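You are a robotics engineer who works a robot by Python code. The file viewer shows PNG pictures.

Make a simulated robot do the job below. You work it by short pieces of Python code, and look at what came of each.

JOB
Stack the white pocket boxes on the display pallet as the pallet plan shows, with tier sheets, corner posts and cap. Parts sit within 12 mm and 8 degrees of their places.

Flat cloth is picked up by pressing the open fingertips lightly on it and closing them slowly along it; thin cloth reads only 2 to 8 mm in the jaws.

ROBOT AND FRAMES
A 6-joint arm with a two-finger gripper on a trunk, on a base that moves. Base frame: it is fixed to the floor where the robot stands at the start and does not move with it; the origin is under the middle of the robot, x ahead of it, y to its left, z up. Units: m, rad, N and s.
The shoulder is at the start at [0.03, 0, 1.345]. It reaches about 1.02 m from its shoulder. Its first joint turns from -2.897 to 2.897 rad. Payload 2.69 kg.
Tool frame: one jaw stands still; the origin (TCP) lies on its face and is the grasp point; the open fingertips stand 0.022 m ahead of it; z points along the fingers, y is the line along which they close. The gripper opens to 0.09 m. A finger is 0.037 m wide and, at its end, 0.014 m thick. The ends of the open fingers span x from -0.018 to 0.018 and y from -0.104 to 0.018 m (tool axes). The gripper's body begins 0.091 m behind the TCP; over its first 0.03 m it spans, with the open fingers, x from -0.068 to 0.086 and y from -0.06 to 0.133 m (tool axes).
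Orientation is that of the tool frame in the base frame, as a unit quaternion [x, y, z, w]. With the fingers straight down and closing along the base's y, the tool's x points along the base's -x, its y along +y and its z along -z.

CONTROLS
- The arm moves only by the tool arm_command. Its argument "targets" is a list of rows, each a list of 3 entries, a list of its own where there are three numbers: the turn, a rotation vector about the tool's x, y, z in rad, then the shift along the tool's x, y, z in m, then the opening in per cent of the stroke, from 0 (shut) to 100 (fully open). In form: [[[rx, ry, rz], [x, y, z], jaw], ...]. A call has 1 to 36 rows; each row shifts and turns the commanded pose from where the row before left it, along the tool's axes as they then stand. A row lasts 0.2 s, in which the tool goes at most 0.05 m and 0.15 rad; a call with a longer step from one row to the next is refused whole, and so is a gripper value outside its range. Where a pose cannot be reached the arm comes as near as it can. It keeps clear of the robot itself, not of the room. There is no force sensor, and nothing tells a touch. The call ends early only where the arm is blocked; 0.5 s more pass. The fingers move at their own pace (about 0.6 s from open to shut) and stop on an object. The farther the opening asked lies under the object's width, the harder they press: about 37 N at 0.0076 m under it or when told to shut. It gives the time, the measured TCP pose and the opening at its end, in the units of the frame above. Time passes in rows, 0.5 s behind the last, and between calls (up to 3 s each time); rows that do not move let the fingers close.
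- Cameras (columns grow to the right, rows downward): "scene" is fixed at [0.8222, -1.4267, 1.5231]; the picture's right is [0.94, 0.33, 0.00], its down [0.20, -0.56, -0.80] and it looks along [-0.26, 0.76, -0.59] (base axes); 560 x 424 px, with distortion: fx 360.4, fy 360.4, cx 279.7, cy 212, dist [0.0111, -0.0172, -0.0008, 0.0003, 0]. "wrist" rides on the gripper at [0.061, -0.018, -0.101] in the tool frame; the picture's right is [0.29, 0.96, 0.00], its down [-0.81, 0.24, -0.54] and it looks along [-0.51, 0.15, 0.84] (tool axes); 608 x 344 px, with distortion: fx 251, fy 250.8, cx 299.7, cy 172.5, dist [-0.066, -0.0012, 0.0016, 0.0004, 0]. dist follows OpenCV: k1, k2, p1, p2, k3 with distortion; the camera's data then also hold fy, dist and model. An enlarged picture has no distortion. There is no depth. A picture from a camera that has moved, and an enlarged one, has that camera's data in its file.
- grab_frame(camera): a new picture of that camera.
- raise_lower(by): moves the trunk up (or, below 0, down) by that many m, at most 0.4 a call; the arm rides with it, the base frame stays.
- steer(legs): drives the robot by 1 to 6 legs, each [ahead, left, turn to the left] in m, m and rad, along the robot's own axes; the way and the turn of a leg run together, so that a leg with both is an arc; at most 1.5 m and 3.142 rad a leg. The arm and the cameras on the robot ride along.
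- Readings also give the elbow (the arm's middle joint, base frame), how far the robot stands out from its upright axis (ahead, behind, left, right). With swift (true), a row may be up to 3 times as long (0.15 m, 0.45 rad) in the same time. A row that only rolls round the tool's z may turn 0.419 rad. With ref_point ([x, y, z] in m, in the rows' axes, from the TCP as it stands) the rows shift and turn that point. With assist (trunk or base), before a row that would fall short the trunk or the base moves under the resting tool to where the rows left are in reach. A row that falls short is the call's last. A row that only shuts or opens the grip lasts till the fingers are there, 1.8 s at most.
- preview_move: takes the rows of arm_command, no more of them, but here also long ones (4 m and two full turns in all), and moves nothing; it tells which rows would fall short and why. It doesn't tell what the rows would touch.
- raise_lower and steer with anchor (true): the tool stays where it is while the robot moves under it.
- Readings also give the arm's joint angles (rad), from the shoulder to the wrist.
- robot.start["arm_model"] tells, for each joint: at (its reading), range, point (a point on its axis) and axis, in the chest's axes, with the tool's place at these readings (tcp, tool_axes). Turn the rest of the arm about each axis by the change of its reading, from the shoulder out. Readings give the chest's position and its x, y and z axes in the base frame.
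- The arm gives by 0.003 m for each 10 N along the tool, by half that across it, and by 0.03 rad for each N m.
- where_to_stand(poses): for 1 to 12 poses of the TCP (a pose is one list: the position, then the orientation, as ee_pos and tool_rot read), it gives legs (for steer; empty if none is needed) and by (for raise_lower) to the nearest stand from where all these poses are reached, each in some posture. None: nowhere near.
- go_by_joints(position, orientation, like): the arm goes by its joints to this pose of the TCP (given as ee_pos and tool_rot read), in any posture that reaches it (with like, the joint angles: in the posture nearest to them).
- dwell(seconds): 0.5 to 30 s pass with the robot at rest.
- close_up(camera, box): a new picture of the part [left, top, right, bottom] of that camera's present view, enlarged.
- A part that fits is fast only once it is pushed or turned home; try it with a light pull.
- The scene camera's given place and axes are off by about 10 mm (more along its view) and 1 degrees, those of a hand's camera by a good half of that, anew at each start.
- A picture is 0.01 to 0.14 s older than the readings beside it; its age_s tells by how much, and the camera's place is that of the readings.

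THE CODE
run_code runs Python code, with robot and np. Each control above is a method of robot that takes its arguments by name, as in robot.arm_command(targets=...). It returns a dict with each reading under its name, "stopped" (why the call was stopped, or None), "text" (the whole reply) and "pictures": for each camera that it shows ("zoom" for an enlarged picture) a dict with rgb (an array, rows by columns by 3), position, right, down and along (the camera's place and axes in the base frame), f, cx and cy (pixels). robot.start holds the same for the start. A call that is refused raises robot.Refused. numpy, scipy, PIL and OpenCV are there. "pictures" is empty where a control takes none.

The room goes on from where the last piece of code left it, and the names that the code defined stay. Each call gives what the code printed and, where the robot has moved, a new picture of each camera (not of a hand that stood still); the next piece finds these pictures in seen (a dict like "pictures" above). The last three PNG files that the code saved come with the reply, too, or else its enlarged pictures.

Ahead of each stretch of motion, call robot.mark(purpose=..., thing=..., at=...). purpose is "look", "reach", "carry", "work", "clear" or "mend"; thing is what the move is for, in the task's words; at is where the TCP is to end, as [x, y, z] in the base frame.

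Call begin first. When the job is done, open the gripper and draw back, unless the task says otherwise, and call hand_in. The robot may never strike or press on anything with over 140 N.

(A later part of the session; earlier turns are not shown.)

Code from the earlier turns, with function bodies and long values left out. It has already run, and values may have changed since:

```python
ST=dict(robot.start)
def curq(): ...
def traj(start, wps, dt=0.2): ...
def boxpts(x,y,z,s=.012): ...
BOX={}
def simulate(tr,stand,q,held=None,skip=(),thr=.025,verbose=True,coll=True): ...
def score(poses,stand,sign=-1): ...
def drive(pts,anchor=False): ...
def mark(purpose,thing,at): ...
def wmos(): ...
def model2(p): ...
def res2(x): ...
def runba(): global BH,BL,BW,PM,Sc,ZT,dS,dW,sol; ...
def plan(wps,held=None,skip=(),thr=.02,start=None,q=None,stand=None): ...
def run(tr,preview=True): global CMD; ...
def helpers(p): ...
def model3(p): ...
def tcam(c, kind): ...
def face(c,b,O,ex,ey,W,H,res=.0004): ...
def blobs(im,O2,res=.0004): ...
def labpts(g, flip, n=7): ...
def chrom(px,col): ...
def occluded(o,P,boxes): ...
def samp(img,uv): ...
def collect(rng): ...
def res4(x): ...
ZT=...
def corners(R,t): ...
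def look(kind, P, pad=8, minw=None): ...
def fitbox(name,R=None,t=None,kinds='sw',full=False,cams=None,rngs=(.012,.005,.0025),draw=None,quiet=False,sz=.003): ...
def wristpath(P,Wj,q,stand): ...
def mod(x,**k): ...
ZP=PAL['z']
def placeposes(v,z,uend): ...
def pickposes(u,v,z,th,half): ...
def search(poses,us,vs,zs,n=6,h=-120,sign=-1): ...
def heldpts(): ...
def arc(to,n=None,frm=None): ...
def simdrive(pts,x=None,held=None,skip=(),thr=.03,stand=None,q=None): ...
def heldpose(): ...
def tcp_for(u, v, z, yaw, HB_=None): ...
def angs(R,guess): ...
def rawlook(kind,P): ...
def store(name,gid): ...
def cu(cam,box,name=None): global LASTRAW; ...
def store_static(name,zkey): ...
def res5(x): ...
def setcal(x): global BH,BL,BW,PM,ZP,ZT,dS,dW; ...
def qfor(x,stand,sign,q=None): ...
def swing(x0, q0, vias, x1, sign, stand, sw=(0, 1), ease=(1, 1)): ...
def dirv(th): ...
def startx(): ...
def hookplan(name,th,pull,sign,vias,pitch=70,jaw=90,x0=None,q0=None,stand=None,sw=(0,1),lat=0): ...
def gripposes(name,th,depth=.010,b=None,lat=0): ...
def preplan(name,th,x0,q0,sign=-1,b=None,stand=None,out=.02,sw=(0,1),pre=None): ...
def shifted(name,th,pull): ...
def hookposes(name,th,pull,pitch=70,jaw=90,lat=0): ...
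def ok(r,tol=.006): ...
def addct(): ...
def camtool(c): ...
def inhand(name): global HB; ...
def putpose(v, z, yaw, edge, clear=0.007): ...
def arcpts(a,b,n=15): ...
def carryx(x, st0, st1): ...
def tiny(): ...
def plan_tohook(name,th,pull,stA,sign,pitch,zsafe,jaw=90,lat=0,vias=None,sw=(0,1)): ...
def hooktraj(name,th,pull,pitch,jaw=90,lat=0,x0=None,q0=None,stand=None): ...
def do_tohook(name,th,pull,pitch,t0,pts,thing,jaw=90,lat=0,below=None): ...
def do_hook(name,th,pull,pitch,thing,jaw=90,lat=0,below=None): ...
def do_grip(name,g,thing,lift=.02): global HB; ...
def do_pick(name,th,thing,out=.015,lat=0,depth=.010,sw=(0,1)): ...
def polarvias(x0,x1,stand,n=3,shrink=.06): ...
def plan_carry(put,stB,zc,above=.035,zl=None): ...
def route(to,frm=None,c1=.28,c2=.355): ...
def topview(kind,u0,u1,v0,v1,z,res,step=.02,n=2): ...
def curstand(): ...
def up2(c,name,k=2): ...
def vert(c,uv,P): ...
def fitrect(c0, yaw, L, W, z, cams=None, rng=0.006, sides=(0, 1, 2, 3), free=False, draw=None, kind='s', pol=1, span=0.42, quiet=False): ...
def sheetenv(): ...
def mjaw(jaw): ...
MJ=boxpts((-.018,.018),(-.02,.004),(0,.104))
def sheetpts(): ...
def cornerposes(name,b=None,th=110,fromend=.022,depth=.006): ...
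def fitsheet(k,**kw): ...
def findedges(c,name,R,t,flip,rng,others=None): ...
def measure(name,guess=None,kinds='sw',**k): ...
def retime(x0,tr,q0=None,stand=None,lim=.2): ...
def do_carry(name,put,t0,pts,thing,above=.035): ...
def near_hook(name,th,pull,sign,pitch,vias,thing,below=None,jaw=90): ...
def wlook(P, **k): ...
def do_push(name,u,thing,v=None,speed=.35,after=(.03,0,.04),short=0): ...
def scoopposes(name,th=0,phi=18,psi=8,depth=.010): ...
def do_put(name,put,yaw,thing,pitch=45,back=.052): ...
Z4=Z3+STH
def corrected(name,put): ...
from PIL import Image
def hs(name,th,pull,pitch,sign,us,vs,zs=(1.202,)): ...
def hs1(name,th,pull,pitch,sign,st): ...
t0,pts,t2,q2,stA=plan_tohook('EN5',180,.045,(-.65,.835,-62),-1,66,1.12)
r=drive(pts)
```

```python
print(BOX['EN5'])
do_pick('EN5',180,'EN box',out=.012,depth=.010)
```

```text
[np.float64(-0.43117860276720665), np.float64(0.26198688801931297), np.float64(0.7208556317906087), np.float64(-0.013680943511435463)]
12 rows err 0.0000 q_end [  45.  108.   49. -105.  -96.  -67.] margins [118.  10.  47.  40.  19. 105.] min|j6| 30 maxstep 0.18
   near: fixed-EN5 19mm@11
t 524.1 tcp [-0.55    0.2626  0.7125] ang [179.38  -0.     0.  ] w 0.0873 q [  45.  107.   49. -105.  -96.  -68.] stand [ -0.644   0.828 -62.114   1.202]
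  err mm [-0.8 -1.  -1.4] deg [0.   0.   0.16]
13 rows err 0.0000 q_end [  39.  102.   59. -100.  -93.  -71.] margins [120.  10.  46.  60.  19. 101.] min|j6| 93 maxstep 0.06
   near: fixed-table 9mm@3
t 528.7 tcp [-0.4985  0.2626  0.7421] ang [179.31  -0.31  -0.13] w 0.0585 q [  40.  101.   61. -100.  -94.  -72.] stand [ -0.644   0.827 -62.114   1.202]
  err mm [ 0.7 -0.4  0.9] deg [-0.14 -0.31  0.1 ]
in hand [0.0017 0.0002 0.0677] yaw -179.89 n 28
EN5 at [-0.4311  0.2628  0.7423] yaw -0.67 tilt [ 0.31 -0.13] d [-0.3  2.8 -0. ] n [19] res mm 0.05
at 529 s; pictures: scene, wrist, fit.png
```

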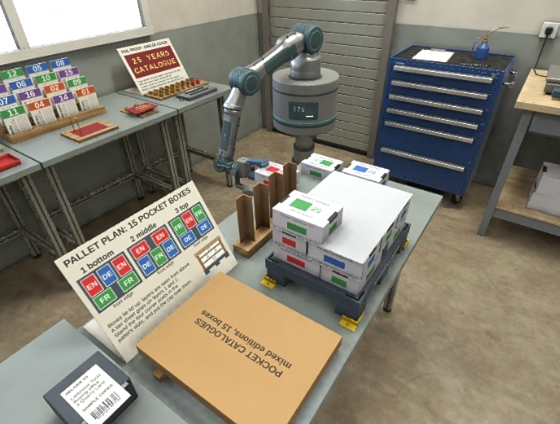

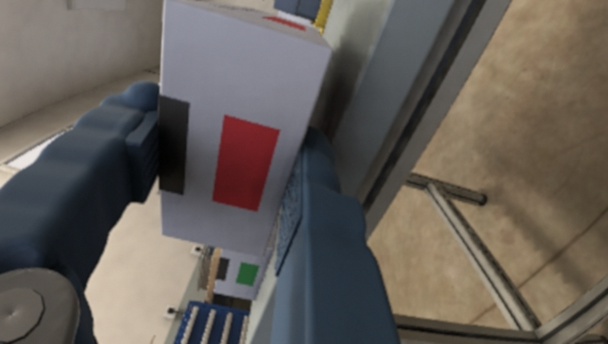

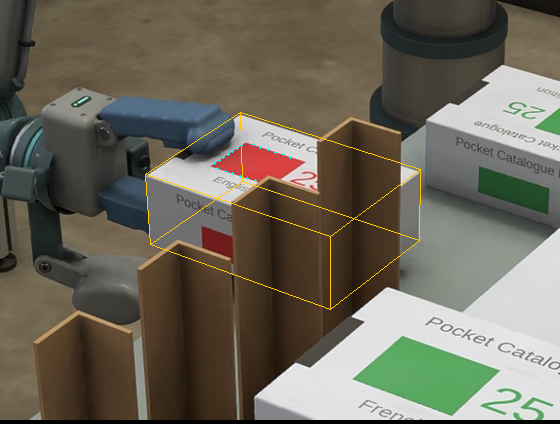

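```python
put=putpose(0,Z4,np.pi,.1378);print(put)
t0,pts=plan_carry(put,(.52,.56,-140),1.145,zl=1.0)
print(t0.round(2))
```

```text
[ 0.1668 -0.0019  0.9252 -0.1072  0.      0.     45.    ]
21 rows err 0.0000 q_end [ -40.   48.  102.   82.  -85. -120.] margins [124.  19.  33.  64.  21.  52.] min|j6| 67 maxstep 0.28
   near: fixed-table 24mm@0
[[   0.33    0.81 -119.25]
 [   0.52    0.56 -140.  ]] hand before drive [-0.17  0.36  1.14 77.78]
drive: top 0.27 frame 0.33 bench 0.48 {} end tcp [ 0.1668 -0.0019  1.145 ]
6 rows err 0.0000 q_end [ -40.   70.   91.   81.  -87. -108.] margins [124.  48.  45.  83.  28.  53.] min|j6| 85 maxstep 0.10
   near: held-FR4 14mm@4, fixed-sheet2 23mm@5
[[ -0.5    0.26   0.76 179.31  -0.29  -0.12  45.  ]
 [ -0.5    0.26   0.8  179.31  -0.24  -0.1   45.  ]
 [ -0.5    0.26   0.85 179.31  -0.18  -0.08  45.  ]
 [ -0.5    0.26   0.9  179.31  -0.12  -0.05  45.  ]
 [ -0.5    0.26   0.94 179.21  -0.07  -0.03  45.  ]
 [ -0.49   0.26   0.98 177.55  -0.03  -0.01  45.  ]
 [ -0.47   0.25   1.02 173.85  -0.    -0.    45.  ]
 [ -0.43   0.23   1.05 168.2    0.     0.    45.  ]
 [ -0.4    0.22   1.07 162.02   0.    -0.    45.  ]
 [ -0.36   0.2    1.1  155.84   0.     0.    45.  ]
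 [ -0.33   0.19   1.12 149.43   0.    -0.    45.  ]
 [ -0.3    0.18   1.14 142.38   0.    -0.    45.  ]
 [ -0.27   0.18   1.14 134.69   0.     0.    45.  ]
 [ -0.25   0.19   1.14 126.55   0.     0.    45.  ]
 [ -0.22   0.2    1.14 118.41   0.     0.    45.  ]
 [ -0.21   0.22   1.14 110.26  -0.    -0.    45.  ]
 [ -0.19   0.25   1.14 102.11   0.     0.    45.  ]
 [ -0.18   0.29   1.14  93.97   0.     0.    45.  ]
 [ -0.18   0.32   1.14  85.82   0.     0.    45.  ]
 [ -0.17   0.35   1.14  79.79  -0.     0.    45.  ]
 [ -0.17   0.36   1.14  77.78  -0.     0.    45.  ]]
at 529 s; pictures: none, as the robot has not moved
```

```python
do_carry('EN5',put,t0,pts,'EN box')
```

```text
t 534.1 tcp [-0.1653  0.3646  1.1443] ang [77.67  0.84  0.38] w 0.0585 q [ -40.   47.  102.   82.  -85. -120.] stand [ -0.638   0.828 -62.114   1.201]
  err mm [ 3.2  0.9 -0.7] deg [ 0.74 -0.55 -0.11]
t 541.4 tcp [0.1679 0.0072 1.1432] ang [-0.15 -0.14 -0.21] w 0.0585 q [ -40.   47.  102.   82.  -85. -121.] stand [   0.52     0.57  -139.578    1.202]
6 rows err 0.0000 q_end [ -40.   71.   89.   81.  -87. -110.] margins [124.  47.  46.  83.  28.  53.] min|j6| 85 maxstep 0.10
   near: held-FR4 14mm@5
t 543.2 tcp [ 0.1639 -0.0019  0.9596] ang [-0.15 -0.14 -0.21] w 0.0585 q [ -40.   70.   90.   81.  -87. -110.] stand [   0.52     0.57  -139.578    1.202]
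  err mm [-2.9 -0.  -0.6] deg [ 0.21  0.14 -0.05]
in hand [0.002  0.0002 0.0677] yaw -179.97 n 28
EN5 at [0.0962 0.0013 0.9596] yaw -179.84 tilt [ 0.14 -0.21] d [0.  0.9 0. ] n [56] res mm 0.11
at 543 s; pictures: scene, wrist, fit.png
```

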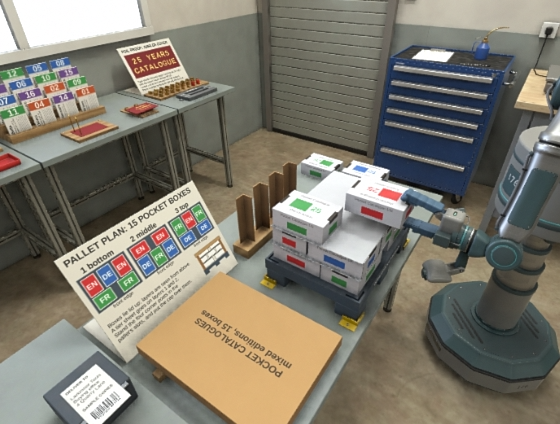

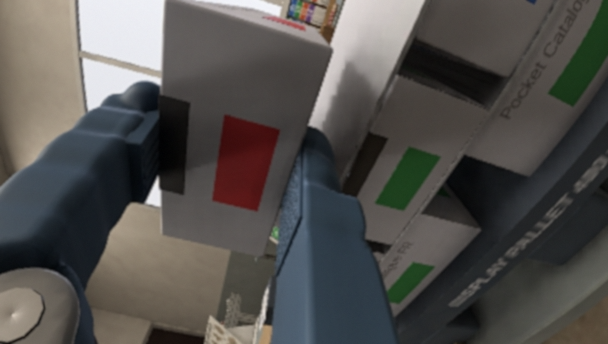

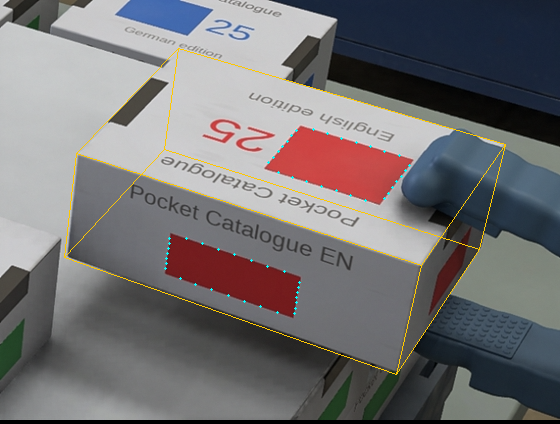

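```python
do_put('EN5',corrected('EN5',put),np.pi,'EN box',pitch=45)
```

```text
20 rows err 0.0000 q_end [ -37.   49.   99.  109.  -47. -135.] margins [119.  42.  48.  55.  26.  37.] min|j6| 47 maxstep 0.14
   near: fixed-FR3 6mm@2, fixed-sheet2 8mm@2
t 548.4 tcp [0.2108 0.0024 0.9728] ang [ 0.37 45.16  0.25] w 0.0807 q [ -37.   48.  100.  109.  -47. -134.] stand [   0.521    0.571 -139.578    1.201]
  err mm [2.1 2.8 0.4] deg [-0.17 -0.16  0.19]
EN5 at [0.1004 0.0005 0.9249] yaw 179.91 tilt [0. 0.] d [1.3 0.9 0. ] n [56] res mm 0.13
at 548 s; pictures: scene, wrist, fit.png
```

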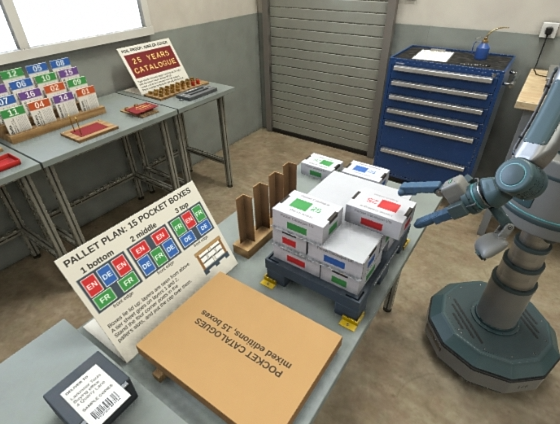

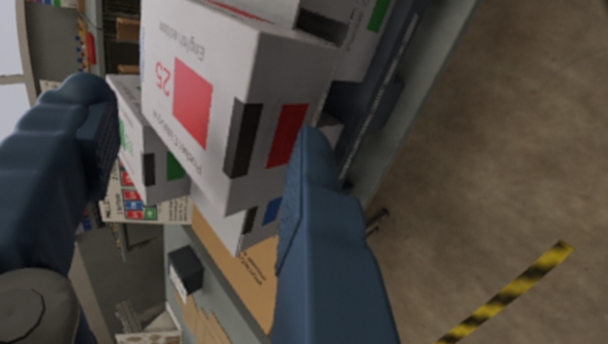

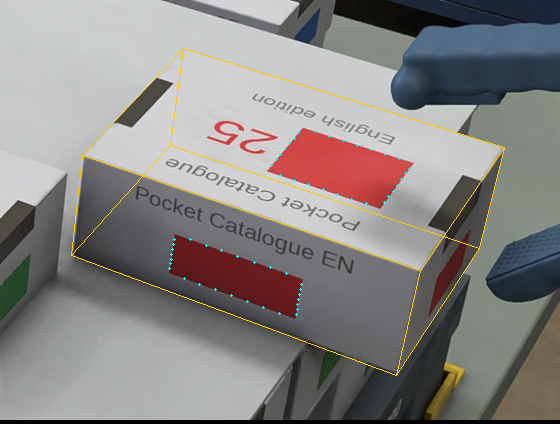

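```python
do_push('EN5',-.056,'EN box',v=0.0005,speed=.35,after=(.03,0,.05))
```

```text
EN5 at [ 0.1011 -0.0005  0.9252] yaw -179.55 tilt [ 0.18 -0.1 ] d [ 0.8 -1.1  0.4] n [56] res mm 0.17
16 rows err 0.0000 q_end [ -24.   49.   89.  111.  -43. -152.] margins [128.  63.  48.  53.  69.  20.] min|j6| 41 maxstep 0.06
t 551.9 tcp [ 0.0679 -0.0003  1.0236] ang [-0.02 45.16  0.21] w 0.0807 q [ -24.   48.   89.  112.  -43. -152.] stand [   0.52     0.57  -139.578    1.203]
  err mm [0.2 0.1 1.2] deg [-0.15 -0.16 -0.17]
EN5 at [-0.0557  0.0006  0.9249] yaw 179.99 tilt [-0. -0.] d [0.3 0.1 0. ] n [56] res mm 0.13
at 552 s; pictures: scene, wrist, fit.png
```

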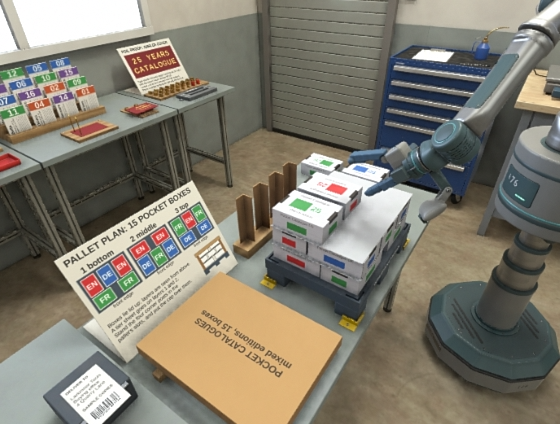

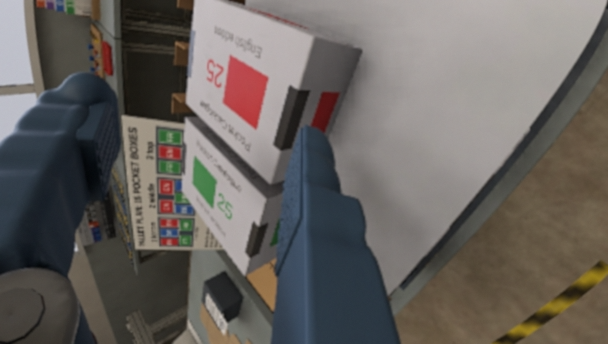

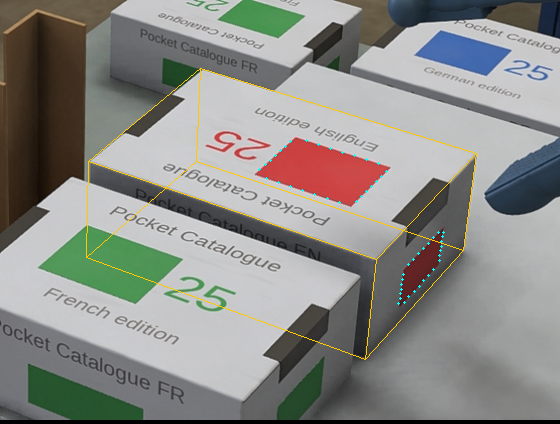

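```python
for stn,jw in [((-.46,.88,-78),90),((-.46,.88,-78),25)]:
    t0,pts,t2,q2,stA=plan_tohook('FR5',180,.098,stn,-1,66,1.12,jaw=jw)
    b=shifted('FR5',180,.098);t3,q3=preplan('FR5',180,t2[-1],q2,b=b,stand=stA,out=.012)
print(t0.round(2))
```

```text
24 rows err 0.0000 q_end [  -7.   12.  126. -143.  -40.  -10.] margins [138.  71.  11.  21.  72.  23.] min|j6| 40 maxstep 0.19
[[  0.1    0.89 -78.  ]
 [ -0.46   0.88 -78.  ]] [[-0.17 -0.52  1.07]
 [-0.11 -0.55  0.  ]]
drive: top 0.27 frame 0.33 bench 0.53 {} end tcp [-0.2243  0.4725  1.12  ]
20 rows err 0.0000 q_end [  8.  54. 128. -83. -24. -93.] margins [155.  58.  17.  23.  77.  71.] min|j6| 23 maxstep 0.20
   near: moving-DE4 -5mm@10
13 rows err 0.0000 q_end [  54.  104.   64. -130.  -98.  -81.] margins [105.  14.  17.  34.  17.  79.] min|j6| 27 maxstep 0.19
   near: fixed-FR5 19mm@12
24 rows err 0.0000 q_end [  -7.   12.  126. -143.  -40.  -10.] margins [138.  71.  11.  21.  72.  23.] min|j6| 40 maxstep 0.19
[[  0.1    0.89 -78.  ]
 [ -0.46   0.88 -78.  ]] [[-0.17 -0.52  1.07]
 [-0.11 -0.55  0.  ]]
drive: top 0.27 frame 0.33 bench 0.53 {} end tcp [-0.2243  0.4725  1.12  ]
20 rows err 0.0000 q_end [  8.  54. 128. -83. -24. -93.] margins [155.  58.  17.  23.  77.  71.] min|j6| 23 maxstep 0.20
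   near: moving-DE4 -5mm@9, moving-DE5 4mm@10
13 rows err 0.0000 q_end [  54.  104.   64. -130.  -98.  -81.] margins [105.  14.  17.  34.  17.  79.] min|j6| 27 maxstep 0.19
   near: fixed-FR5 19mm@12
[[  0.08   0.01   1.03   1.1   42.81  -1.79  86.19]
 [  0.09   0.02   1.03   5.13  38.84  -4.71  80.04]
 [  0.1    0.03   1.04  10.01  35.75  -6.71  74.92]
 [  0.11   0.03   1.04  15.44  33.53  -7.92  70.36]
 [  0.12   0.04   1.05  21.2   32.08  -8.35  66.17]
 [  0.13   0.05   1.05  27.15  31.26  -8.03  62.22]
 [  0.13   0.05   1.05  33.17  30.9   -7.03  58.45]
 [  0.14   0.06   1.06  39.22  30.86  -5.46  54.81]
 [  0.15   0.07   1.06  45.23  31.01  -3.45  51.26]
 [  0.16   0.07   1.07  51.19  31.28  -1.15  47.78]
 [  0.16   0.08   1.07  57.1   31.63   1.28  44.34]
 [  0.17   0.08   1.07  62.94  32.08   3.69  40.91]
 [  0.18   0.09   1.08  68.73  32.64   5.94  37.49]
 [  0.19   0.1    1.08  74.47  33.4    7.9   34.04]
 [  0.19   0.1    1.08  80.15  34.44   9.47  30.54]
 [  0.2    0.11   1.09  85.77  35.88  10.55  26.98]
 [  0.21   0.12   1.09  91.3   37.84  11.09  25.  ]
 [  0.22   0.12   1.09  96.7   40.43  11.07  25.  ]
 [  0.23   0.13   1.1  101.9   43.74  10.48  25.  ]
 [  0.23   0.14   1.1  106.82  47.82   9.34  25.  ]
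 [  0.24   0.14   1.11 111.31  52.63   7.61  25.  ]
 [  0.25   0.15   1.11 115.02  57.87   5.27  25.  ]
 [  0.27   0.16   1.12 117.65  63.29   2.09  25.  ]
 [  0.27   0.17   1.12 118.42  66.     0.    25.  ]]
at 552 s; pictures: none, as the robot has not moved
```

```python
for stn,jw,lat in [((-.47,.90,-78),4,0),((-.47,.90,-78),4,-.004),((-.5,.92,-78),4,-.004)]:
    t0,pts,t2,q2,stA=plan_tohook('FR5',180,.098,stn,-1,64,1.12,jaw=jw,lat=lat)
    b=shifted('FR5',180,.098);t3,q3=preplan('FR5',180,t2[-1],q2,b=b,stand=stA,out=.012)
print(t2.round(3));print(MJ.min(0),MJ.max(0))
```

```text
24 rows err 0.0000 q_end [  -6.   15.  123. -140.  -41.  -12.] margins [138.  71.  13.  24.  72.  23.] min|j6| 41 maxstep 0.19
[[  0.14   0.9  -78.  ]
 [ -0.47   0.9  -78.  ]] [[-0.2  -0.49  1.07]
 [-0.12 -0.6   0.  ]]
drive: top 0.29 frame 0.35 bench 0.52 {} end tcp [-0.224   0.4725  1.12  ]
20 rows err 0.0000 q_end [  8.  55. 124. -88. -26. -87.] margins [155.  57.  20.  25.  76.  78.] min|j6| 25 maxstep 0.18
   near: moving-DE5 12mm@9, moving-DE4 14mm@8
12 rows err 0.0000 q_end [  51.  104.   62. -128.  -99.  -79.] margins [108.  14.  21.  36.  16.  85.] min|j6| 29 maxstep 0.19
   near: fixed-FR5 19mm@11
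24 rows err 0.0000 q_end [  -6.   15.  124. -140.  -40.  -12.] margins [138.  71.  13.  24.  72.  23.] min|j6| 40 maxstep 0.19
[[  0.14   0.9  -78.  ]
 [ -0.47   0.9  -78.  ]] [[-0.2  -0.49  1.07]
 [-0.12 -0.6   0.  ]]
drive: top 0.29 frame 0.35 bench 0.52 {} end tcp [-0.224   0.4765  1.12  ]
20 rows err 0.0000 q_end [  8.  55. 125. -87. -26. -88.] margins [155.  57.  20.  26.  76.  77.] min|j6| 25 maxstep 0.18
   near: moving-DE5 13mm@9, moving-DE4 14mm@8
12 rows err 0.0000 q_end [  51.  104.   62. -128.  -99.  -79.] margins [108.  14.  20.  36.  16.  84.] min|j6| 29 maxstep 0.19
   near: fixed-FR5 19mm@11
24 rows err 0.0000 q_end [  -9.   18.  119. -141.  -40.   -8.] margins [138.  71.  15.  23.  72.  23.] min|j6| 40 maxstep 0.19
[[  0.18   0.91 -78.  ]
 [ -0.5    0.92 -78.  ]] [[-0.22 -0.46  1.07]
 [-0.15 -0.66  0.  ]]
drive: top 0.30 frame 0.36 bench 0.50 {} end tcp [-0.224   0.4765  1.12  ]
20 rows err 0.0000 q_end [  4.  55. 121. -90. -26. -81.] margins [155.  57.  25.  25.  76.  85.] min|j6| 24 maxstep 0.16
   near: moving-DE5 13mm@9, moving-DE4 14mm@8
12 rows err 0.0000 q_end [  47.  104.   63. -124.  -98.  -79.] margins [113.  14.  24.  40.  17.  91.] min|j6| 28 maxstep 0.19
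   near: fixed-FR5 19mm@11
[[ -0.224   0.476   1.108 180.     64.      0.      4.   ]
 [ -0.224   0.476   1.074 180.     64.      0.      4.   ]
 [ -0.224   0.476   1.036 180.     64.      0.      4.   ]
 [ -0.224   0.476   0.998 180.     64.      0.      4.   ]
 [ -0.224   0.476   0.961 180.     64.      0.      4.   ]
 [ -0.224   0.476   0.923 180.     64.      0.      4.   ]
 [ -0.224   0.476   0.886 180.     64.      0.      4.   ]
 [ -0.224   0.476   0.848 180.     64.      0.      4.   ]
 [ -0.224   0.476   0.814 180.     64.      0.      4.   ]
 [ -0.224   0.476   0.786 180.     64.      0.      4.   ]
 [ -0.237   0.476   0.779 180.     64.      0.      4.   ]
 [ -0.253   0.476   0.779 180.     64.      0.      4.   ]
 [ -0.27    0.476   0.779 180.     64.      0.      4.   ]
 [ -0.286   0.476   0.779 180.     64.      0.      4.   ]
 [ -0.302   0.476   0.78  180.     64.      0.      4.   ]
 [ -0.319   0.476   0.78  180.     64.      0.      4.   ]
 [ -0.333   0.476   0.78  180.     64.      0.      4.   ]
 [ -0.334   0.476   0.78  180.     64.      0.      4.   ]
 [ -0.329   0.476   0.805 180.     64.      0.      4.   ]
 [ -0.327   0.476   0.819 180.     64.      0.      4.   ]]
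[-0.018 -0.02   0.   ] [0.018 0.004 0.104]
at 552 s; pictures: none, as the robot has not moved
```

```python
t0,pts,t2,q2,stA=plan_tohook('FR5',180,.098,(-.485,.91,-78),-1,64,1.10,jaw=4)
mark('reach','FR box',hookposes('FR5',180,.098,64,4)[1])
r=run(t0);ok(r);r=drive(pts);assert not r['stopped']
measure('FR5',draw='fit.png');print(BOX['FR5'])
measure('DE4',kinds='s')
```

```text
23 rows err 0.0000 q_end [  -8.   19.  122. -138.  -38.  -13.] margins [138.  71.  15.  26.  72.  23.] min|j6| 38 maxstep 0.20
[[  0.16   0.91 -78.  ]
 [ -0.48   0.91 -78.  ]] [[-0.22 -0.47  1.07]
 [-0.13 -0.64  0.  ]]
drive: top 0.29 frame 0.36 bench 0.51 {} end tcp [-0.224   0.4725  1.1   ]
20 rows err 0.0000 q_end [  6.  55. 122. -90. -26. -83.] margins [156.  57.  23.  27.  78.  82.] min|j6| 25 maxstep 0.16
   near: moving-DE4 14mm@7, moving-DE5 14mm@9
t 557.7 tcp [0.2589 0.1324 1.1002] ang [118.66  64.16   0.1 ] w 0.0033 q [  -8.   18.  121. -139.  -38.  -12.] stand [   0.52     0.573 -139.578    1.201]
  err mm [-1.   0.5  0.2] deg [0.16 0.04 0.15]
t 564.2 tcp [-0.2166  0.4698  1.0995] ang [180.05  64.2   -0.09] w 0.0033 q [  -8.   18.  121. -139.  -38.  -12.] stand [ -0.481   0.91  -78.157   1.201]
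FR5 at [-0.333   0.4724  0.7209] yaw -0.91 tilt [ 0. -0.] d [ 0.  -0.1 -0. ] n [47] res mm 0.12
FR5 at [-0.3344  0.4712  0.7209] yaw -0.72 tilt [ 0. -0.] d [-1.4 -1.2 -0. ] n [28] res mm 0.13
[np.float64(-0.33372345844921125), np.float64(0.4718138996311611), np.float64(0.7208556317906087), np.float64(-0.01592765752961654)]
DE4 at [-0.1025  0.4042  0.7779] yaw 0.12 tilt [ 0. -0.] d [-0.   0.2  0. ] n [45] res mm 0.05
at 564 s; pictures: scene, wrist, fit.png
```

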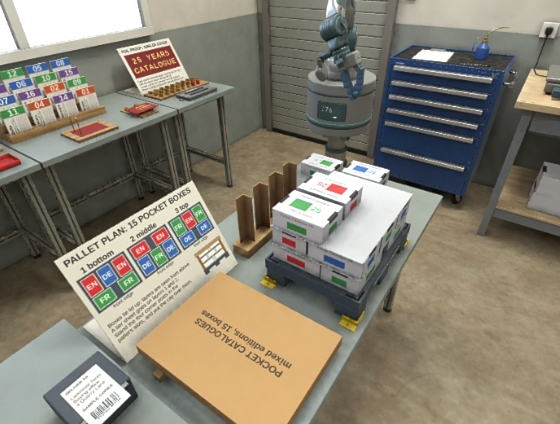

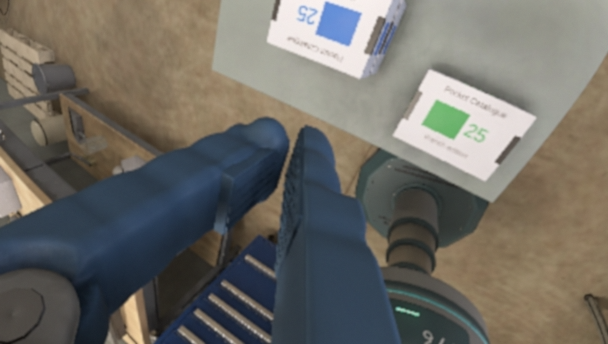

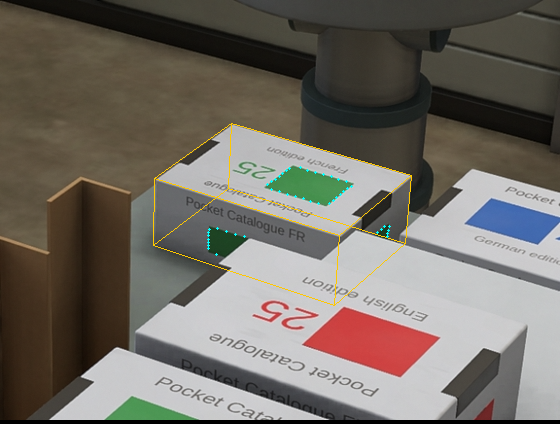

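```python
do_hook('FR5',180,.097,64,'FR box',jaw=4);print(BOX['FR5']);measure('DE4',kinds='s')
```

```text
19 rows err 0.0000 q_end [  6.  55. 122. -91. -26. -83.] margins [156.  57.  23.  27.  78.  82.] min|j6| 25 maxstep 0.17
   near: moving-DE4 14mm@7, moving-DE5 15mm@8
t 568.3 tcp [-0.3262  0.4729  0.8202] ang [180.38  64.24   0.31] w 0.0033 q [  6.  54. 123. -89. -26. -84.] stand [ -0.48    0.908 -78.157   1.202]
  err mm [0.5 1.1 1.3] deg [0.13 0.24 0.1 ]
FR5 at [-0.4283  0.4722  0.7209] yaw -0.52 tilt [ 0. -0.] d [ 2.5  0.4 -0. ] n [71] res mm 0.12
FR5 at [-0.4287  0.4707  0.7209] yaw -0.74 tilt [ 0. -0.] d [-0.5 -1.5 -0. ] n [28] res mm 0.29
[np.float64(-0.428498197745923), np.float64(0.47144523637003366), np.float64(0.7208556317906087), np.float64(-0.00901615529249999)]
DE4 at [-0.1025  0.4041  0.7779] yaw 0.12 tilt [-0. -0.] d [ 0. -0.  0.] n [45] res mm 0.04
at 568 s; pictures: scene, wrist, fit.png
```

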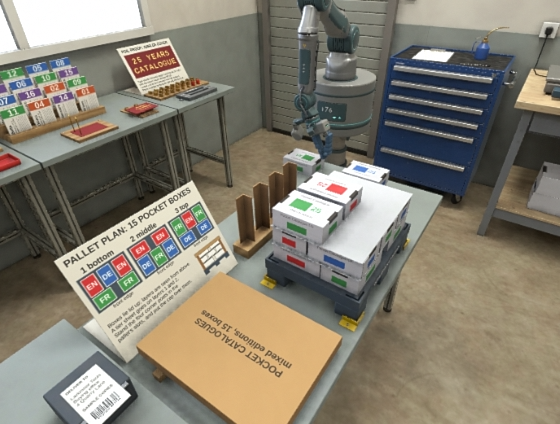

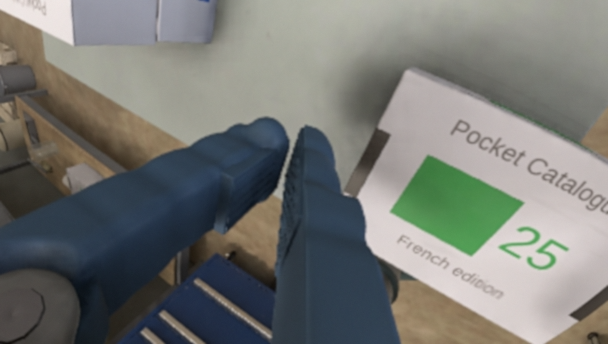

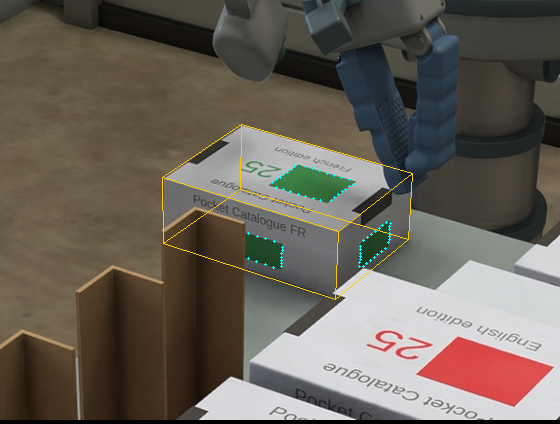

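```python
do_pick('FR5',180,'FR box',out=.012,depth=.010)
put=putpose(.125,Z4,np.pi,.1362);print(put)
t0,pts=plan_carry(put,(.50,.67,-128),1.145,zl=1.0)
print(t0.round(2))
```

```text
12 rows err 0.0000 q_end [  49.  104.   62. -126.  -98.  -79.] margins [110.  14.  22.  38.  17.  88.] min|j6| 28 maxstep 0.19
   near: fixed-FR5 19mm@11
t 571.8 tcp [-0.5443  0.4728  0.7109] ang [179.25  -0.2    0.26] w 0.0892 q [  49.  104.   63. -126.  -98.  -79.] stand [ -0.483   0.908 -78.157   1.202]
  err mm [ 2.2  0.3 -3. ] deg [ 0.26 -0.2  -0.24]
13 rows err 0.0000 q_end [  44.   98.   75. -122.  -94.  -84.] margins [116.  14.  61.  39.  17.  88.] min|j6| 94 maxstep 0.05
   near: fixed-table 6mm@9
t 575.6 tcp [-0.4976  0.4717  0.7401] ang [179.55   0.36  -0.34] w 0.0582 q [  45.   97.   76. -122.  -93.  -84.] stand [ -0.482   0.908 -78.157   1.202]
  err mm [-1.1 -0.3 -1.1] deg [-0.33  0.36  0.07]
in hand [-0.0017  0.0001  0.0691] yaw 179.58 n 28
FR5 at [-0.4284  0.4735  0.7396] yaw -0.99 tilt [-0.36 -0.34] d [0.1 0.6 0. ] n [77] res mm 0.12
[ 0.1653  0.1272  0.9252  0.4222  0.      0.     45.    ]
24 rows err 0.0000 q_end [ -29.   45.  107.   82.  -86. -117.] margins [119.  22.  23.  42.  20.  55.] min|j6| 72 maxstep 0.24
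   near: fixed-table 22mm@0
[[   0.11    0.92  -78.16]
 [   0.5     0.67 -128.  ]] hand before drive [-0.28  0.3   1.14 50.27]
drive: top 0.30 frame 0.36 bench 0.50 {} end tcp [0.1653 0.1272 1.145 ]
6 rows err 0.0000 q_end [ -29.   69.   97.   81.  -88. -104.] margins [135.  49.  40.  82.  27.  56.] min|j6| 86 maxstep 0.10
   near: held-EN5 14mm@4, fixed-sheet2 22mm@5
[[ -0.5    0.47   0.76 179.55   0.34  -0.32  45.  ]
 [ -0.5    0.47   0.8  179.55   0.28  -0.26  45.  ]
 [ -0.5    0.47   0.85 179.55   0.21  -0.2   45.  ]
 [ -0.5    0.47   0.9  179.55   0.14  -0.14  45.  ]
 [ -0.5    0.47   0.94 179.45   0.08  -0.08  45.  ]
 [ -0.49   0.46   0.99 177.7    0.03  -0.03  45.  ]
 [ -0.48   0.44   1.02 173.81   0.01  -0.01  45.  ]
 [ -0.46   0.42   1.05 167.86  -0.     0.    45.  ]
 [ -0.44   0.39   1.08 161.39   0.     0.    45.  ]
 [ -0.41   0.36   1.11 154.89  -0.    -0.    45.  ]
 [ -0.39   0.33   1.13 147.94   0.     0.    45.  ]
 [ -0.38   0.3    1.14 140.42  -0.    -0.    45.  ]
 [ -0.37   0.28   1.14 132.34   0.     0.    45.  ]
 [ -0.36   0.25   1.14 124.13  -0.     0.    45.  ]
 [ -0.35   0.24   1.14 115.92   0.     0.    45.  ]
 [ -0.34   0.23   1.15 107.71   0.     0.    45.  ]
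 [ -0.33   0.22   1.14  99.5    0.     0.    45.  ]
 [ -0.33   0.22   1.14  91.29   0.     0.    45.  ]
 [ -0.32   0.22   1.15  83.07  -0.     0.    45.  ]
 [ -0.31   0.24   1.14  74.86   0.     0.    45.  ]
 [ -0.3    0.26   1.14  66.65   0.    -0.    45.  ]
 [ -0.29   0.28   1.14  58.44   0.    -0.    45.  ]
 [ -0.29   0.3    1.14  52.31   0.    -0.    45.  ]
 [ -0.28   0.3    1.14  50.27   0.    -0.    45.  ]]
at 576 s; pictures: scene, wrist, fit.png
```

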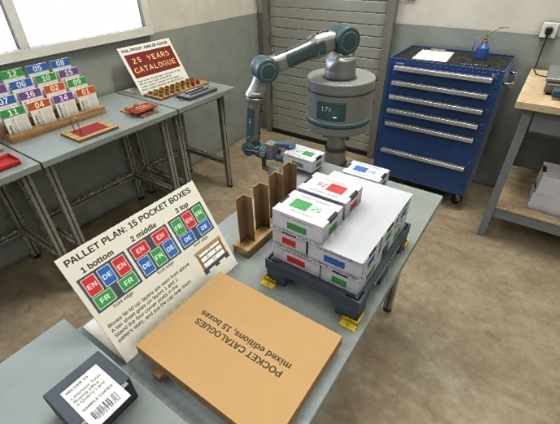

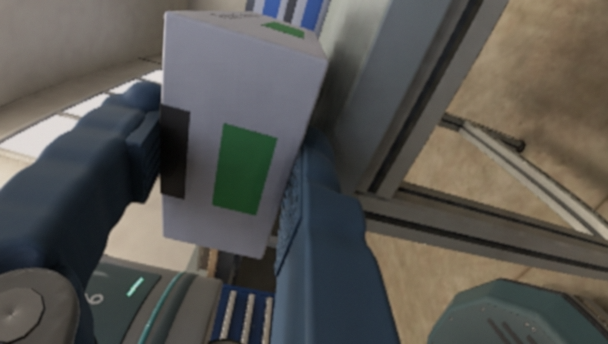

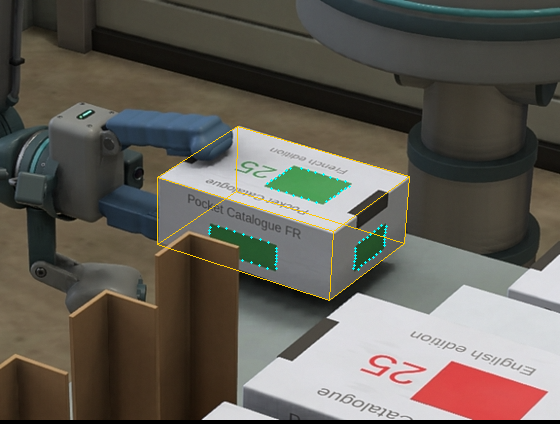

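```python
put=putpose(.125,Z4,np.pi,.137);do_carry('FR5',put,t0,pts,'FR box')
```

```text
t 581.5 tcp [-0.2834  0.3017  1.1489] ang [50.49  0.8   0.32] w 0.0581 q [ -29.   44.  108.   82.  -85. -117.] stand [ -0.478   0.909 -78.157   1.201]
  err mm [-0.7 -0.2  3.9] deg [ 0.41 -0.76  0.23]
t 587.6 tcp [0.1621 0.1316 1.1466] ang [1.   0.48 0.17] w 0.0587 q [ -29.   44.  108.   82.  -85. -117.] stand [   0.496    0.674 -127.145    1.203]
6 rows err 0.0000 q_end [ -29.   69.   96.   82.  -88. -105.] margins [135.  49.  39.  82.  27.  57.] min|j6| 85 maxstep 0.10
   near: held-EN5 14mm@5
t 590.1 tcp [0.1671 0.128  0.9622] ang [ 0.48 -0.15  0.19] w 0.0587 q [ -29.   68.   97.   82.  -88. -104.] stand [   0.496    0.674 -127.145    1.203]
  err mm [1.  0.8 2. ] deg [-0.19  0.15  0.06]
in hand [-0.0017  0.0001  0.0693] yaw 179.51 n 28
FR5 at [0.0967 0.1252 0.9623] yaw -179.87 tilt [0.15 0.19] d [-1.1 -0.6  0. ] n [56] res mm 0.18
at 590 s; pictures: scene, wrist, fit.png
```

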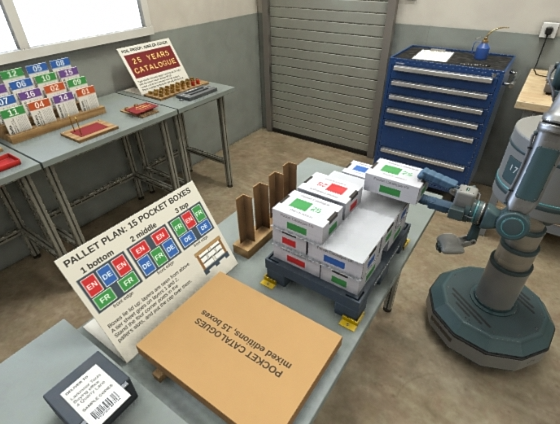

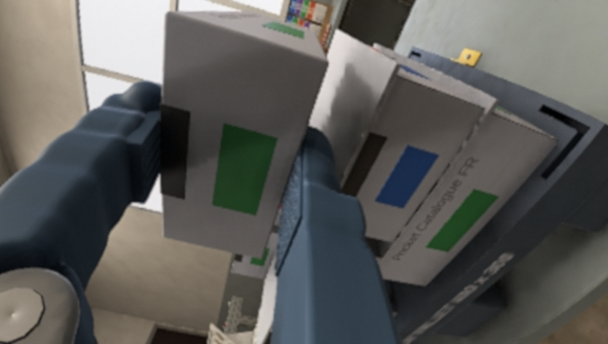

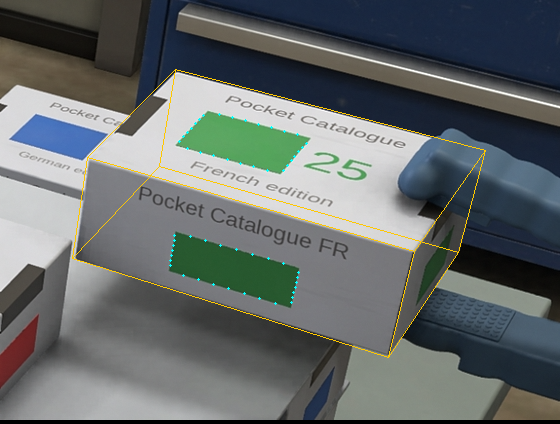

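```python
SLOTV=[wlook(boxpts((.10,.152),(.145,.202),(ZP-.01,ZP)))]
do_put('FR5',corrected('FR5',put),np.pi,'FR box',pitch=45)
SLOTV.append(wlook(boxpts((.10,.152),(.145,.202),(ZP-.01,ZP))))
Image.fromarray(SLOTV[0]['rgb']).save('sl0.png')
```

```text
20 rows err 0.0000 q_end [ -26.   47.  105.  107.  -46. -130.] margins [129.  43.  42.  57.  26.  42.] min|j6| 46 maxstep 0.14
   near: fixed-sheet2 8mm@8, fixed-DE3 9mm@4
t 595.3 tcp [0.2049 0.1264 0.971 ] ang [ 0.34 44.89  0.14] w 0.08 q [ -26.   47.  105.  107.  -46. -130.] stand [   0.495    0.675 -127.145    1.202]
  err mm [-2.3  0.9 -1.4] deg [-0.1   0.11  0.24]
FR5 at [0.0961 0.1281 0.9249] yaw -179.79 tilt [ 0. -0.] d [-1.5  2.6  0. ] n [56] res mm 0.25
at 595 s; pictures: scene, wrist, fit.png, sl0.png
```

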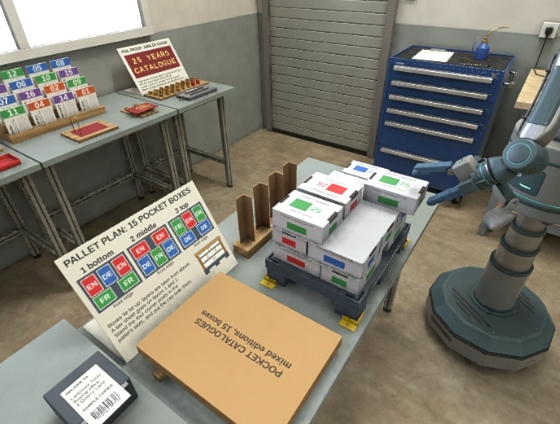

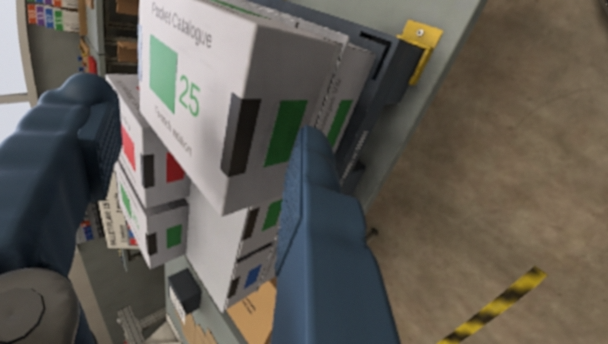

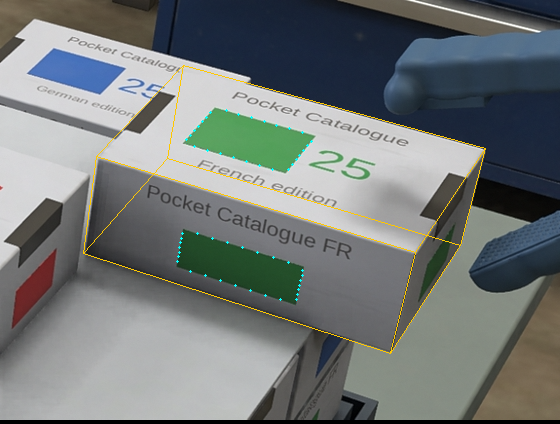

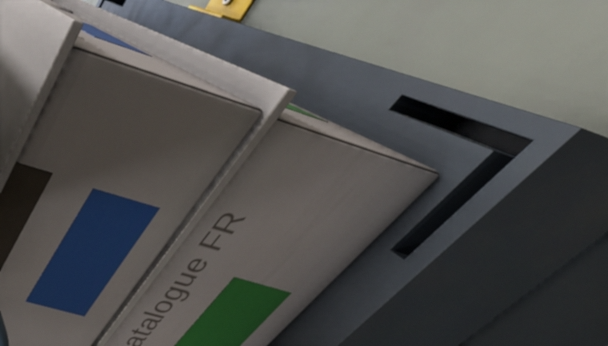

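```python
do_push('FR5',-.0555,'FR box',v=0.1245,speed=.35,after=(.03,0,.05))
```

```text
FR5 at [0.0963 0.1275 0.9261] yaw 179.51 tilt [ 0.05 -0.2 ] d [ 0.2 -0.5  1.2] n [31] res mm 0.06
15 rows err 0.0000 q_end [ -12.   46.   96.  108.  -42. -147.] margins [139.  66.  42.  56.  69.  25.] min|j6| 40 maxstep 0.07
t 599.0 tcp [0.0683 0.1246 1.0222] ang [-0.75 45.43 -0.44] w 0.08 q [ -13.   45.   96.  109.  -43. -148.] stand [   0.495    0.676 -127.145    1.202]
  err mm [ 0.5  0.5 -0.2] deg [ 0.31 -0.43 -0.43]
FR5 at [-0.0545  0.1266  0.9249] yaw 179.56 tilt [0. 0.] d [1.  2.1 0. ] n [56] res mm 0.10
at 599 s; pictures: scene, wrist, fit.png
```

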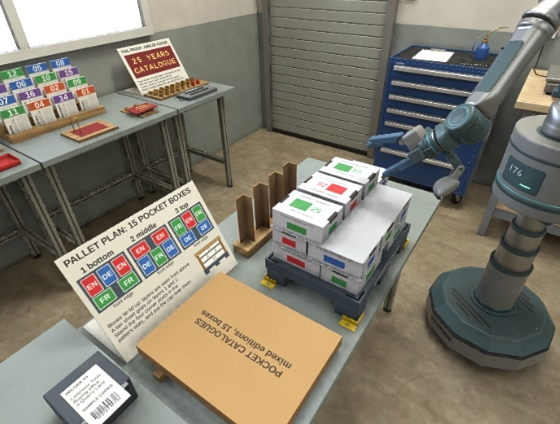

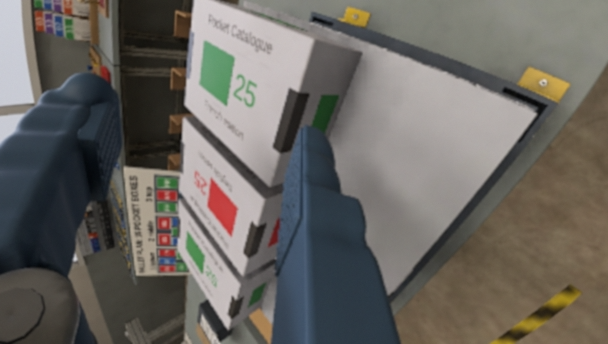

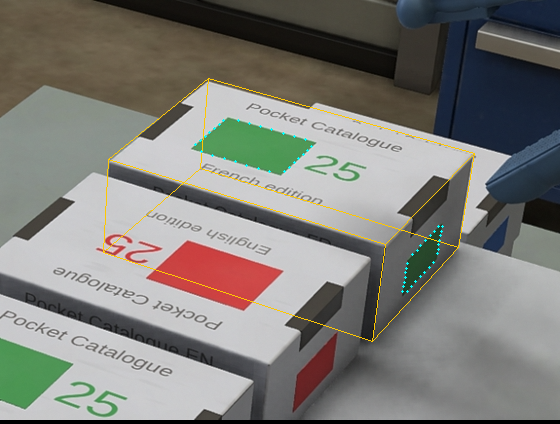

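```python
for k in('DE4','DE5'):
    try: print(fitbox(k,kinds='s')[1])
    except Exception as e: print(k,e)
print(BOX['DE4'],BOX['DE5'])
def hs(name,th,pull,pitch,sign,us,vs,z=1.202,n=8):
    H=[x[:6] for x in hookposes(name,th,pull,pitch)];G=[x[:6] for x in gripposes(name,th,b=shifted(name,th,pull))];o=[]
    for u in us:
        for v in vs:
            d=np.hypot(max(-.468-u,0,u-.19),max(v-.571,0))
            if d<.29:continue
            s1=score(H,(u,v,-130,z),sign)[0];s2=score(G,(u,v,-130,z),-1)[0]
            if min(s1,s2)>5:o.append((round(min(s1,s2)),round(s1),round(s2),round(float(u),2),round(float(v),2)))
    return sorted(o,reverse=True)[:n]
for nm,pull in(('DE4',.034),('DE5',.154)):
  for pitch,sign in((66,-1),(66,1),(90,1)):
    print(nm,pitch,sign,hs(nm,90,pull,pitch,sign,np.arange(.3,.7,.04),np.arange(.3,.95,.04)))
  print(hs1(nm,90,pull,66,-1,curstand()))
```

```text
DE4 at [-0.1025  0.4039  0.7779] yaw 0.23 tilt [0. 0.] d [ 0.  -0.2  0. ] n [17] res mm 0.12
[-0.1025  0.4039  0.7779]
DE5 at [-0.1048  0.3991  0.7209] yaw -0.53 tilt [0. 0.] d [0. 0. 0.] n [0] res mm -1.00
[-0.1048  0.3991  0.7209]
[np.float64(-0.10251001349018292), np.float64(0.4041350402972357), np.float64(0.7779332022983448), np.float64(0.0020164504233104344)] [np.float64(-0.10478776211474355), np.float64(0.3991477889463135), np.float64(0.7208556317906087), np.float64(-0.009246168789390453)]
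DE4 66 -1 [(21, 21, 21, 0.46, 0.78), (21, 21, 21, 0.46, 0.74), (21, 21, 21, 0.46, 0.7), (20, 20, 21, 0.46, 0.82), (19, 19, 23, 0.42, 0.86), (18, 22, 18, 0.5, 0.74), (18, 19, 18, 0.5, 0.78), (18, 18, 23, 0.42, 0.82)]
DE4 66 1 [(12, 14, 12, 0.5, 0.58), (10, 10, 15, 0.5, 0.62), (9, 18, 9, 0.5, 0.54), (9, 9, 20, 0.46, 0.94), (5, 5, 22, 0.42, 0.94), (5, 5, 21, 0.46, 0.7), (5, 5, 17, 0.5, 0.9), (5, 5, 16, 0.5, 0.66)]
DE4 90 1 [(25, 32, 25, 0.38, 0.9), (25, 32, 25, 0.38, 0.86), (25, 32, 25, 0.34, 0.9), (25, 29, 25, 0.34, 0.94), (25, 28, 25, 0.38, 0.82), (25, 28, 25, 0.34, 0.86), (23, 34, 23, 0.3, 0.94), (23, 33, 23, 0.42, 0.86)]
(np.float64(0.4950327848156284), np.float64(0.67588359401288), np.float64(-127.14450493311494), np.float64(1.2022)) 24 17
((np.float64(24.249645676514014), array([[  31.,   60.,   83., -139.,  -35.,  -12.],
       [  31.,   65.,   81., -136.,  -33.,  -15.],
       [  35.,   64.,   84., -134.,  -33.,  -21.]])), (np.float64(16.837237841302372), array([[  64.,  101.,   52., -100.,  -95.,  -63.],
       [  60.,   99.,   56.,  -96.,  -93.,  -65.]])))
DE5 66 -1 [(14, 16, 14, 0.42, 0.9), (14, 16, 14, 0.42, 0.86), (14, 16, 14, 0.42, 0.82), (14, 14, 16, 0.38, 0.82), (13, 16, 13, 0.42, 0.78), (13, 13, 16, 0.38, 0.94), (13, 13, 16, 0.38, 0.9), (13, 13, 16, 0.38, 0.86)]
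DE5 66 1 [(11, 11, 16, 0.38, 0.94), (8, 8, 17, 0.34, 0.82), (7, 9, 7, 0.46, 0.7), (7, 7, 17, 0.34, 0.94), (7, 7, 14, 0.42, 0.94), (7, 7, 12, 0.46, 0.9), (6, 6, 14, 0.42, 0.9), (6, 6, 6, 0.5, 0.86)]
DE5 90 1 [(17, 20, 17, 0.34, 0.94), (17, 17, 17, 0.34, 0.9), (17, 17, 17, 0.3, 0.94), (16, 21, 16, 0.38, 0.9), (16, 18, 16, 0.38, 0.86), (14, 23, 14, 0.42, 0.86), (14, 19, 14, 0.42, 0.82), (14, 14, 16, 0.38, 0.82)]
(np.float64(0.4950327848156284), np.float64(0.67588359401288), np.float64(-127.14450493311494), np.float64(1.2022)) 23 -99
((np.float64(22.88219535821801), array([[  30.,   67.,   79., -136.,  -33.,  -15.],
       [  30.,   72.,   75., -134.,  -31.,  -17.],
       [  45.,   68.,   86., -131.,  -32.,  -36.]])), (-99, None))
at 599 s; pictures: 668_zoom.png, 669_zoom.png
```

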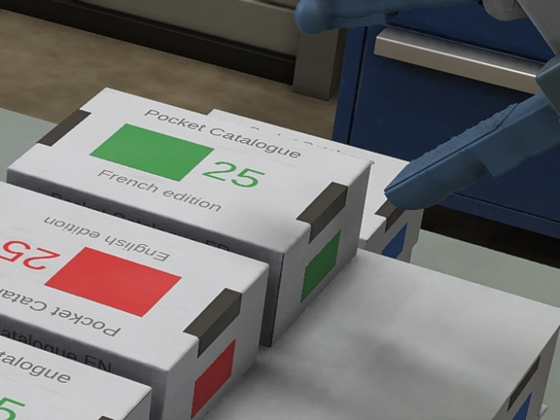

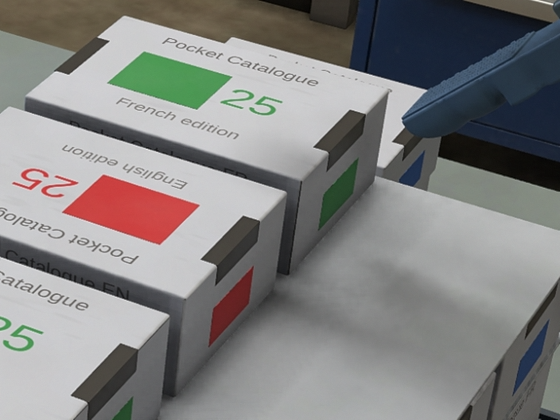

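```python
pull=.033
h0=hookposes('DE4',90,pull,66,90)[0]
vias=[np.array([.03,.24,1.06]),np.array([-.07,.32,.99])]
t1=swing(startx(),curq(),vias,h0,-1,curstand());o=simulate(t1,curstand(),curq(),thr=.04);print(t1.round(2))
t2,q2=hooktraj('DE4',90,pull,66,90,0,h0,o[0][-1])
b=shifted('DE4',90,pull);pre,g=gripposes('DE4',90,.007,b=b);t3,q3=preplan('DE4',90,t2[-1],q2,b=b,out=.012,pre=pre);print(g)
simulate(traj(pre,[(mod(g,dz=-.005),.5,.1),(g,.5,.1),(mod(g,dz=.15),.5,.1)]),curstand(),q3,skip=['DE4'])[4]
```

```text
23 rows err 0.0000 q_end [  31.   60.   83. -139.  -35.  -12.] margins [129.  58.  18.  25.  72.  27.] min|j6| 35 maxstep 0.20
   near: moving-sheet2 33mm@22, fixed-DE4 34mm@22, moving-FR5 37mm@22, moving-EN4 38mm@22
[[ 0.07  0.14  1.03  0.24 43.04 -1.73 90.  ]
 [ 0.06  0.17  1.04  3.22 39.25 -3.65 90.  ]
 [ 0.06  0.19  1.05  6.88 36.35 -4.88 90.  ]
 [ 0.05  0.2   1.06 10.94 34.28 -5.46 90.  ]
 [ 0.04  0.22  1.06 15.25 32.92 -5.42 90.  ]
 [ 0.04  0.23  1.06 19.71 32.12 -4.8  90.  ]
 [ 0.03  0.24  1.06 24.26 31.74 -3.66 90.  ]
 [ 0.02  0.25  1.06 28.7  31.71 -2.14 90.  ]
 [ 0.01  0.26  1.05 32.97 31.96 -0.34 90.  ]
 [ 0.    0.27  1.05 37.18 32.42  1.64 90.  ]
 [-0.01  0.28  1.04 41.42 33.01  3.69 90.  ]
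 [-0.02  0.29  1.03 45.75 33.73  5.65 90.  ]
 [-0.04  0.3   1.03 50.22 34.59  7.38 90.  ]
 [-0.05  0.31  1.02 54.84 35.64  8.73 90.  ]
 [-0.06  0.32  1.01 59.59 36.99  9.59 90.  ]
 [-0.07  0.32  1.   64.45 38.76  9.87 90.  ]
 [-0.07  0.32  0.99 69.38 41.09  9.55 90.  ]
 [-0.08  0.32  0.97 74.08 44.09  8.71 90.  ]
 [-0.08  0.32  0.96 78.4  47.81  7.39 90.  ]
 [-0.09  0.32  0.94 82.26 52.24  5.66 90.  ]
 [-0.1   0.32  0.92 85.63 57.33  3.55 90.  ]
 [-0.1   0.32  0.9  88.56 62.99  1.15 90.  ]
 [-0.1   0.32  0.88 90.   66.    0.   90.  ]]
9 rows err 0.0000 q_end [  34.   59.   86. -137.  -35.  -17.] margins [129.  53.  61.  26.  80. 151.] min|j6| 33 maxstep 0.05
11 rows err 0.0000 q_end [  65.  101.   52. -101.  -95.  -63.] margins [ 99.  17.  50.  28.  20. 109.] min|j6| 37 maxstep 0.16
   near: fixed-DE4 22mm@10, fixed-table 29mm@10
[ -0.1026   0.4854   0.7779  90.1155   0.       0.     100.    ]
12 rows err 0.0000 q_end [ 60.  77.  80. -97. -93. -67.] margins [100.  17.  50.  64.  20. 104.] min|j6| 93 maxstep 0.07
   near: block-table 6mm@3, fixed-DE5 9mm@3, body-table 15mm@2
at 599 s; pictures: none, as the robot has not moved
```

```python
mark('reach','DE box',hookposes('DE4',90,pull,66,90)[1]);r=run(t1);ok(r,.01)
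print(fitbox('DE4',kinds='w',draw='fit.png')[1]);print(fitbox('DE5',kinds='w',draw='fit2.png')[1])
```

```text
t 604.8 tcp [-0.1014  0.3152  0.8823] ang [90.   65.91  0.03] w 0.08 q [  30.   59.   84. -138.  -34.  -12.] stand [   0.493    0.678 -127.145    1.201]
  err mm [ 1.1 -3.   1.3] deg [-0.09 -0.01 -0.02]
DE4 at [-0.1026  0.4054  0.7779] yaw 0.21 tilt [-0.  0.] d [-0.1  1.3  0. ] n [28] res mm 0.17
[-0.1026  0.4054  0.7779]
DE5 at [-0.1048  0.3991  0.7209] yaw -0.53 tilt [0. 0.] d [0. 0. 0.] n [0] res mm -1.00
[-0.1048  0.3991  0.7209]
at 605 s; pictures: scene, wrist, fit.png, fit2.png
```

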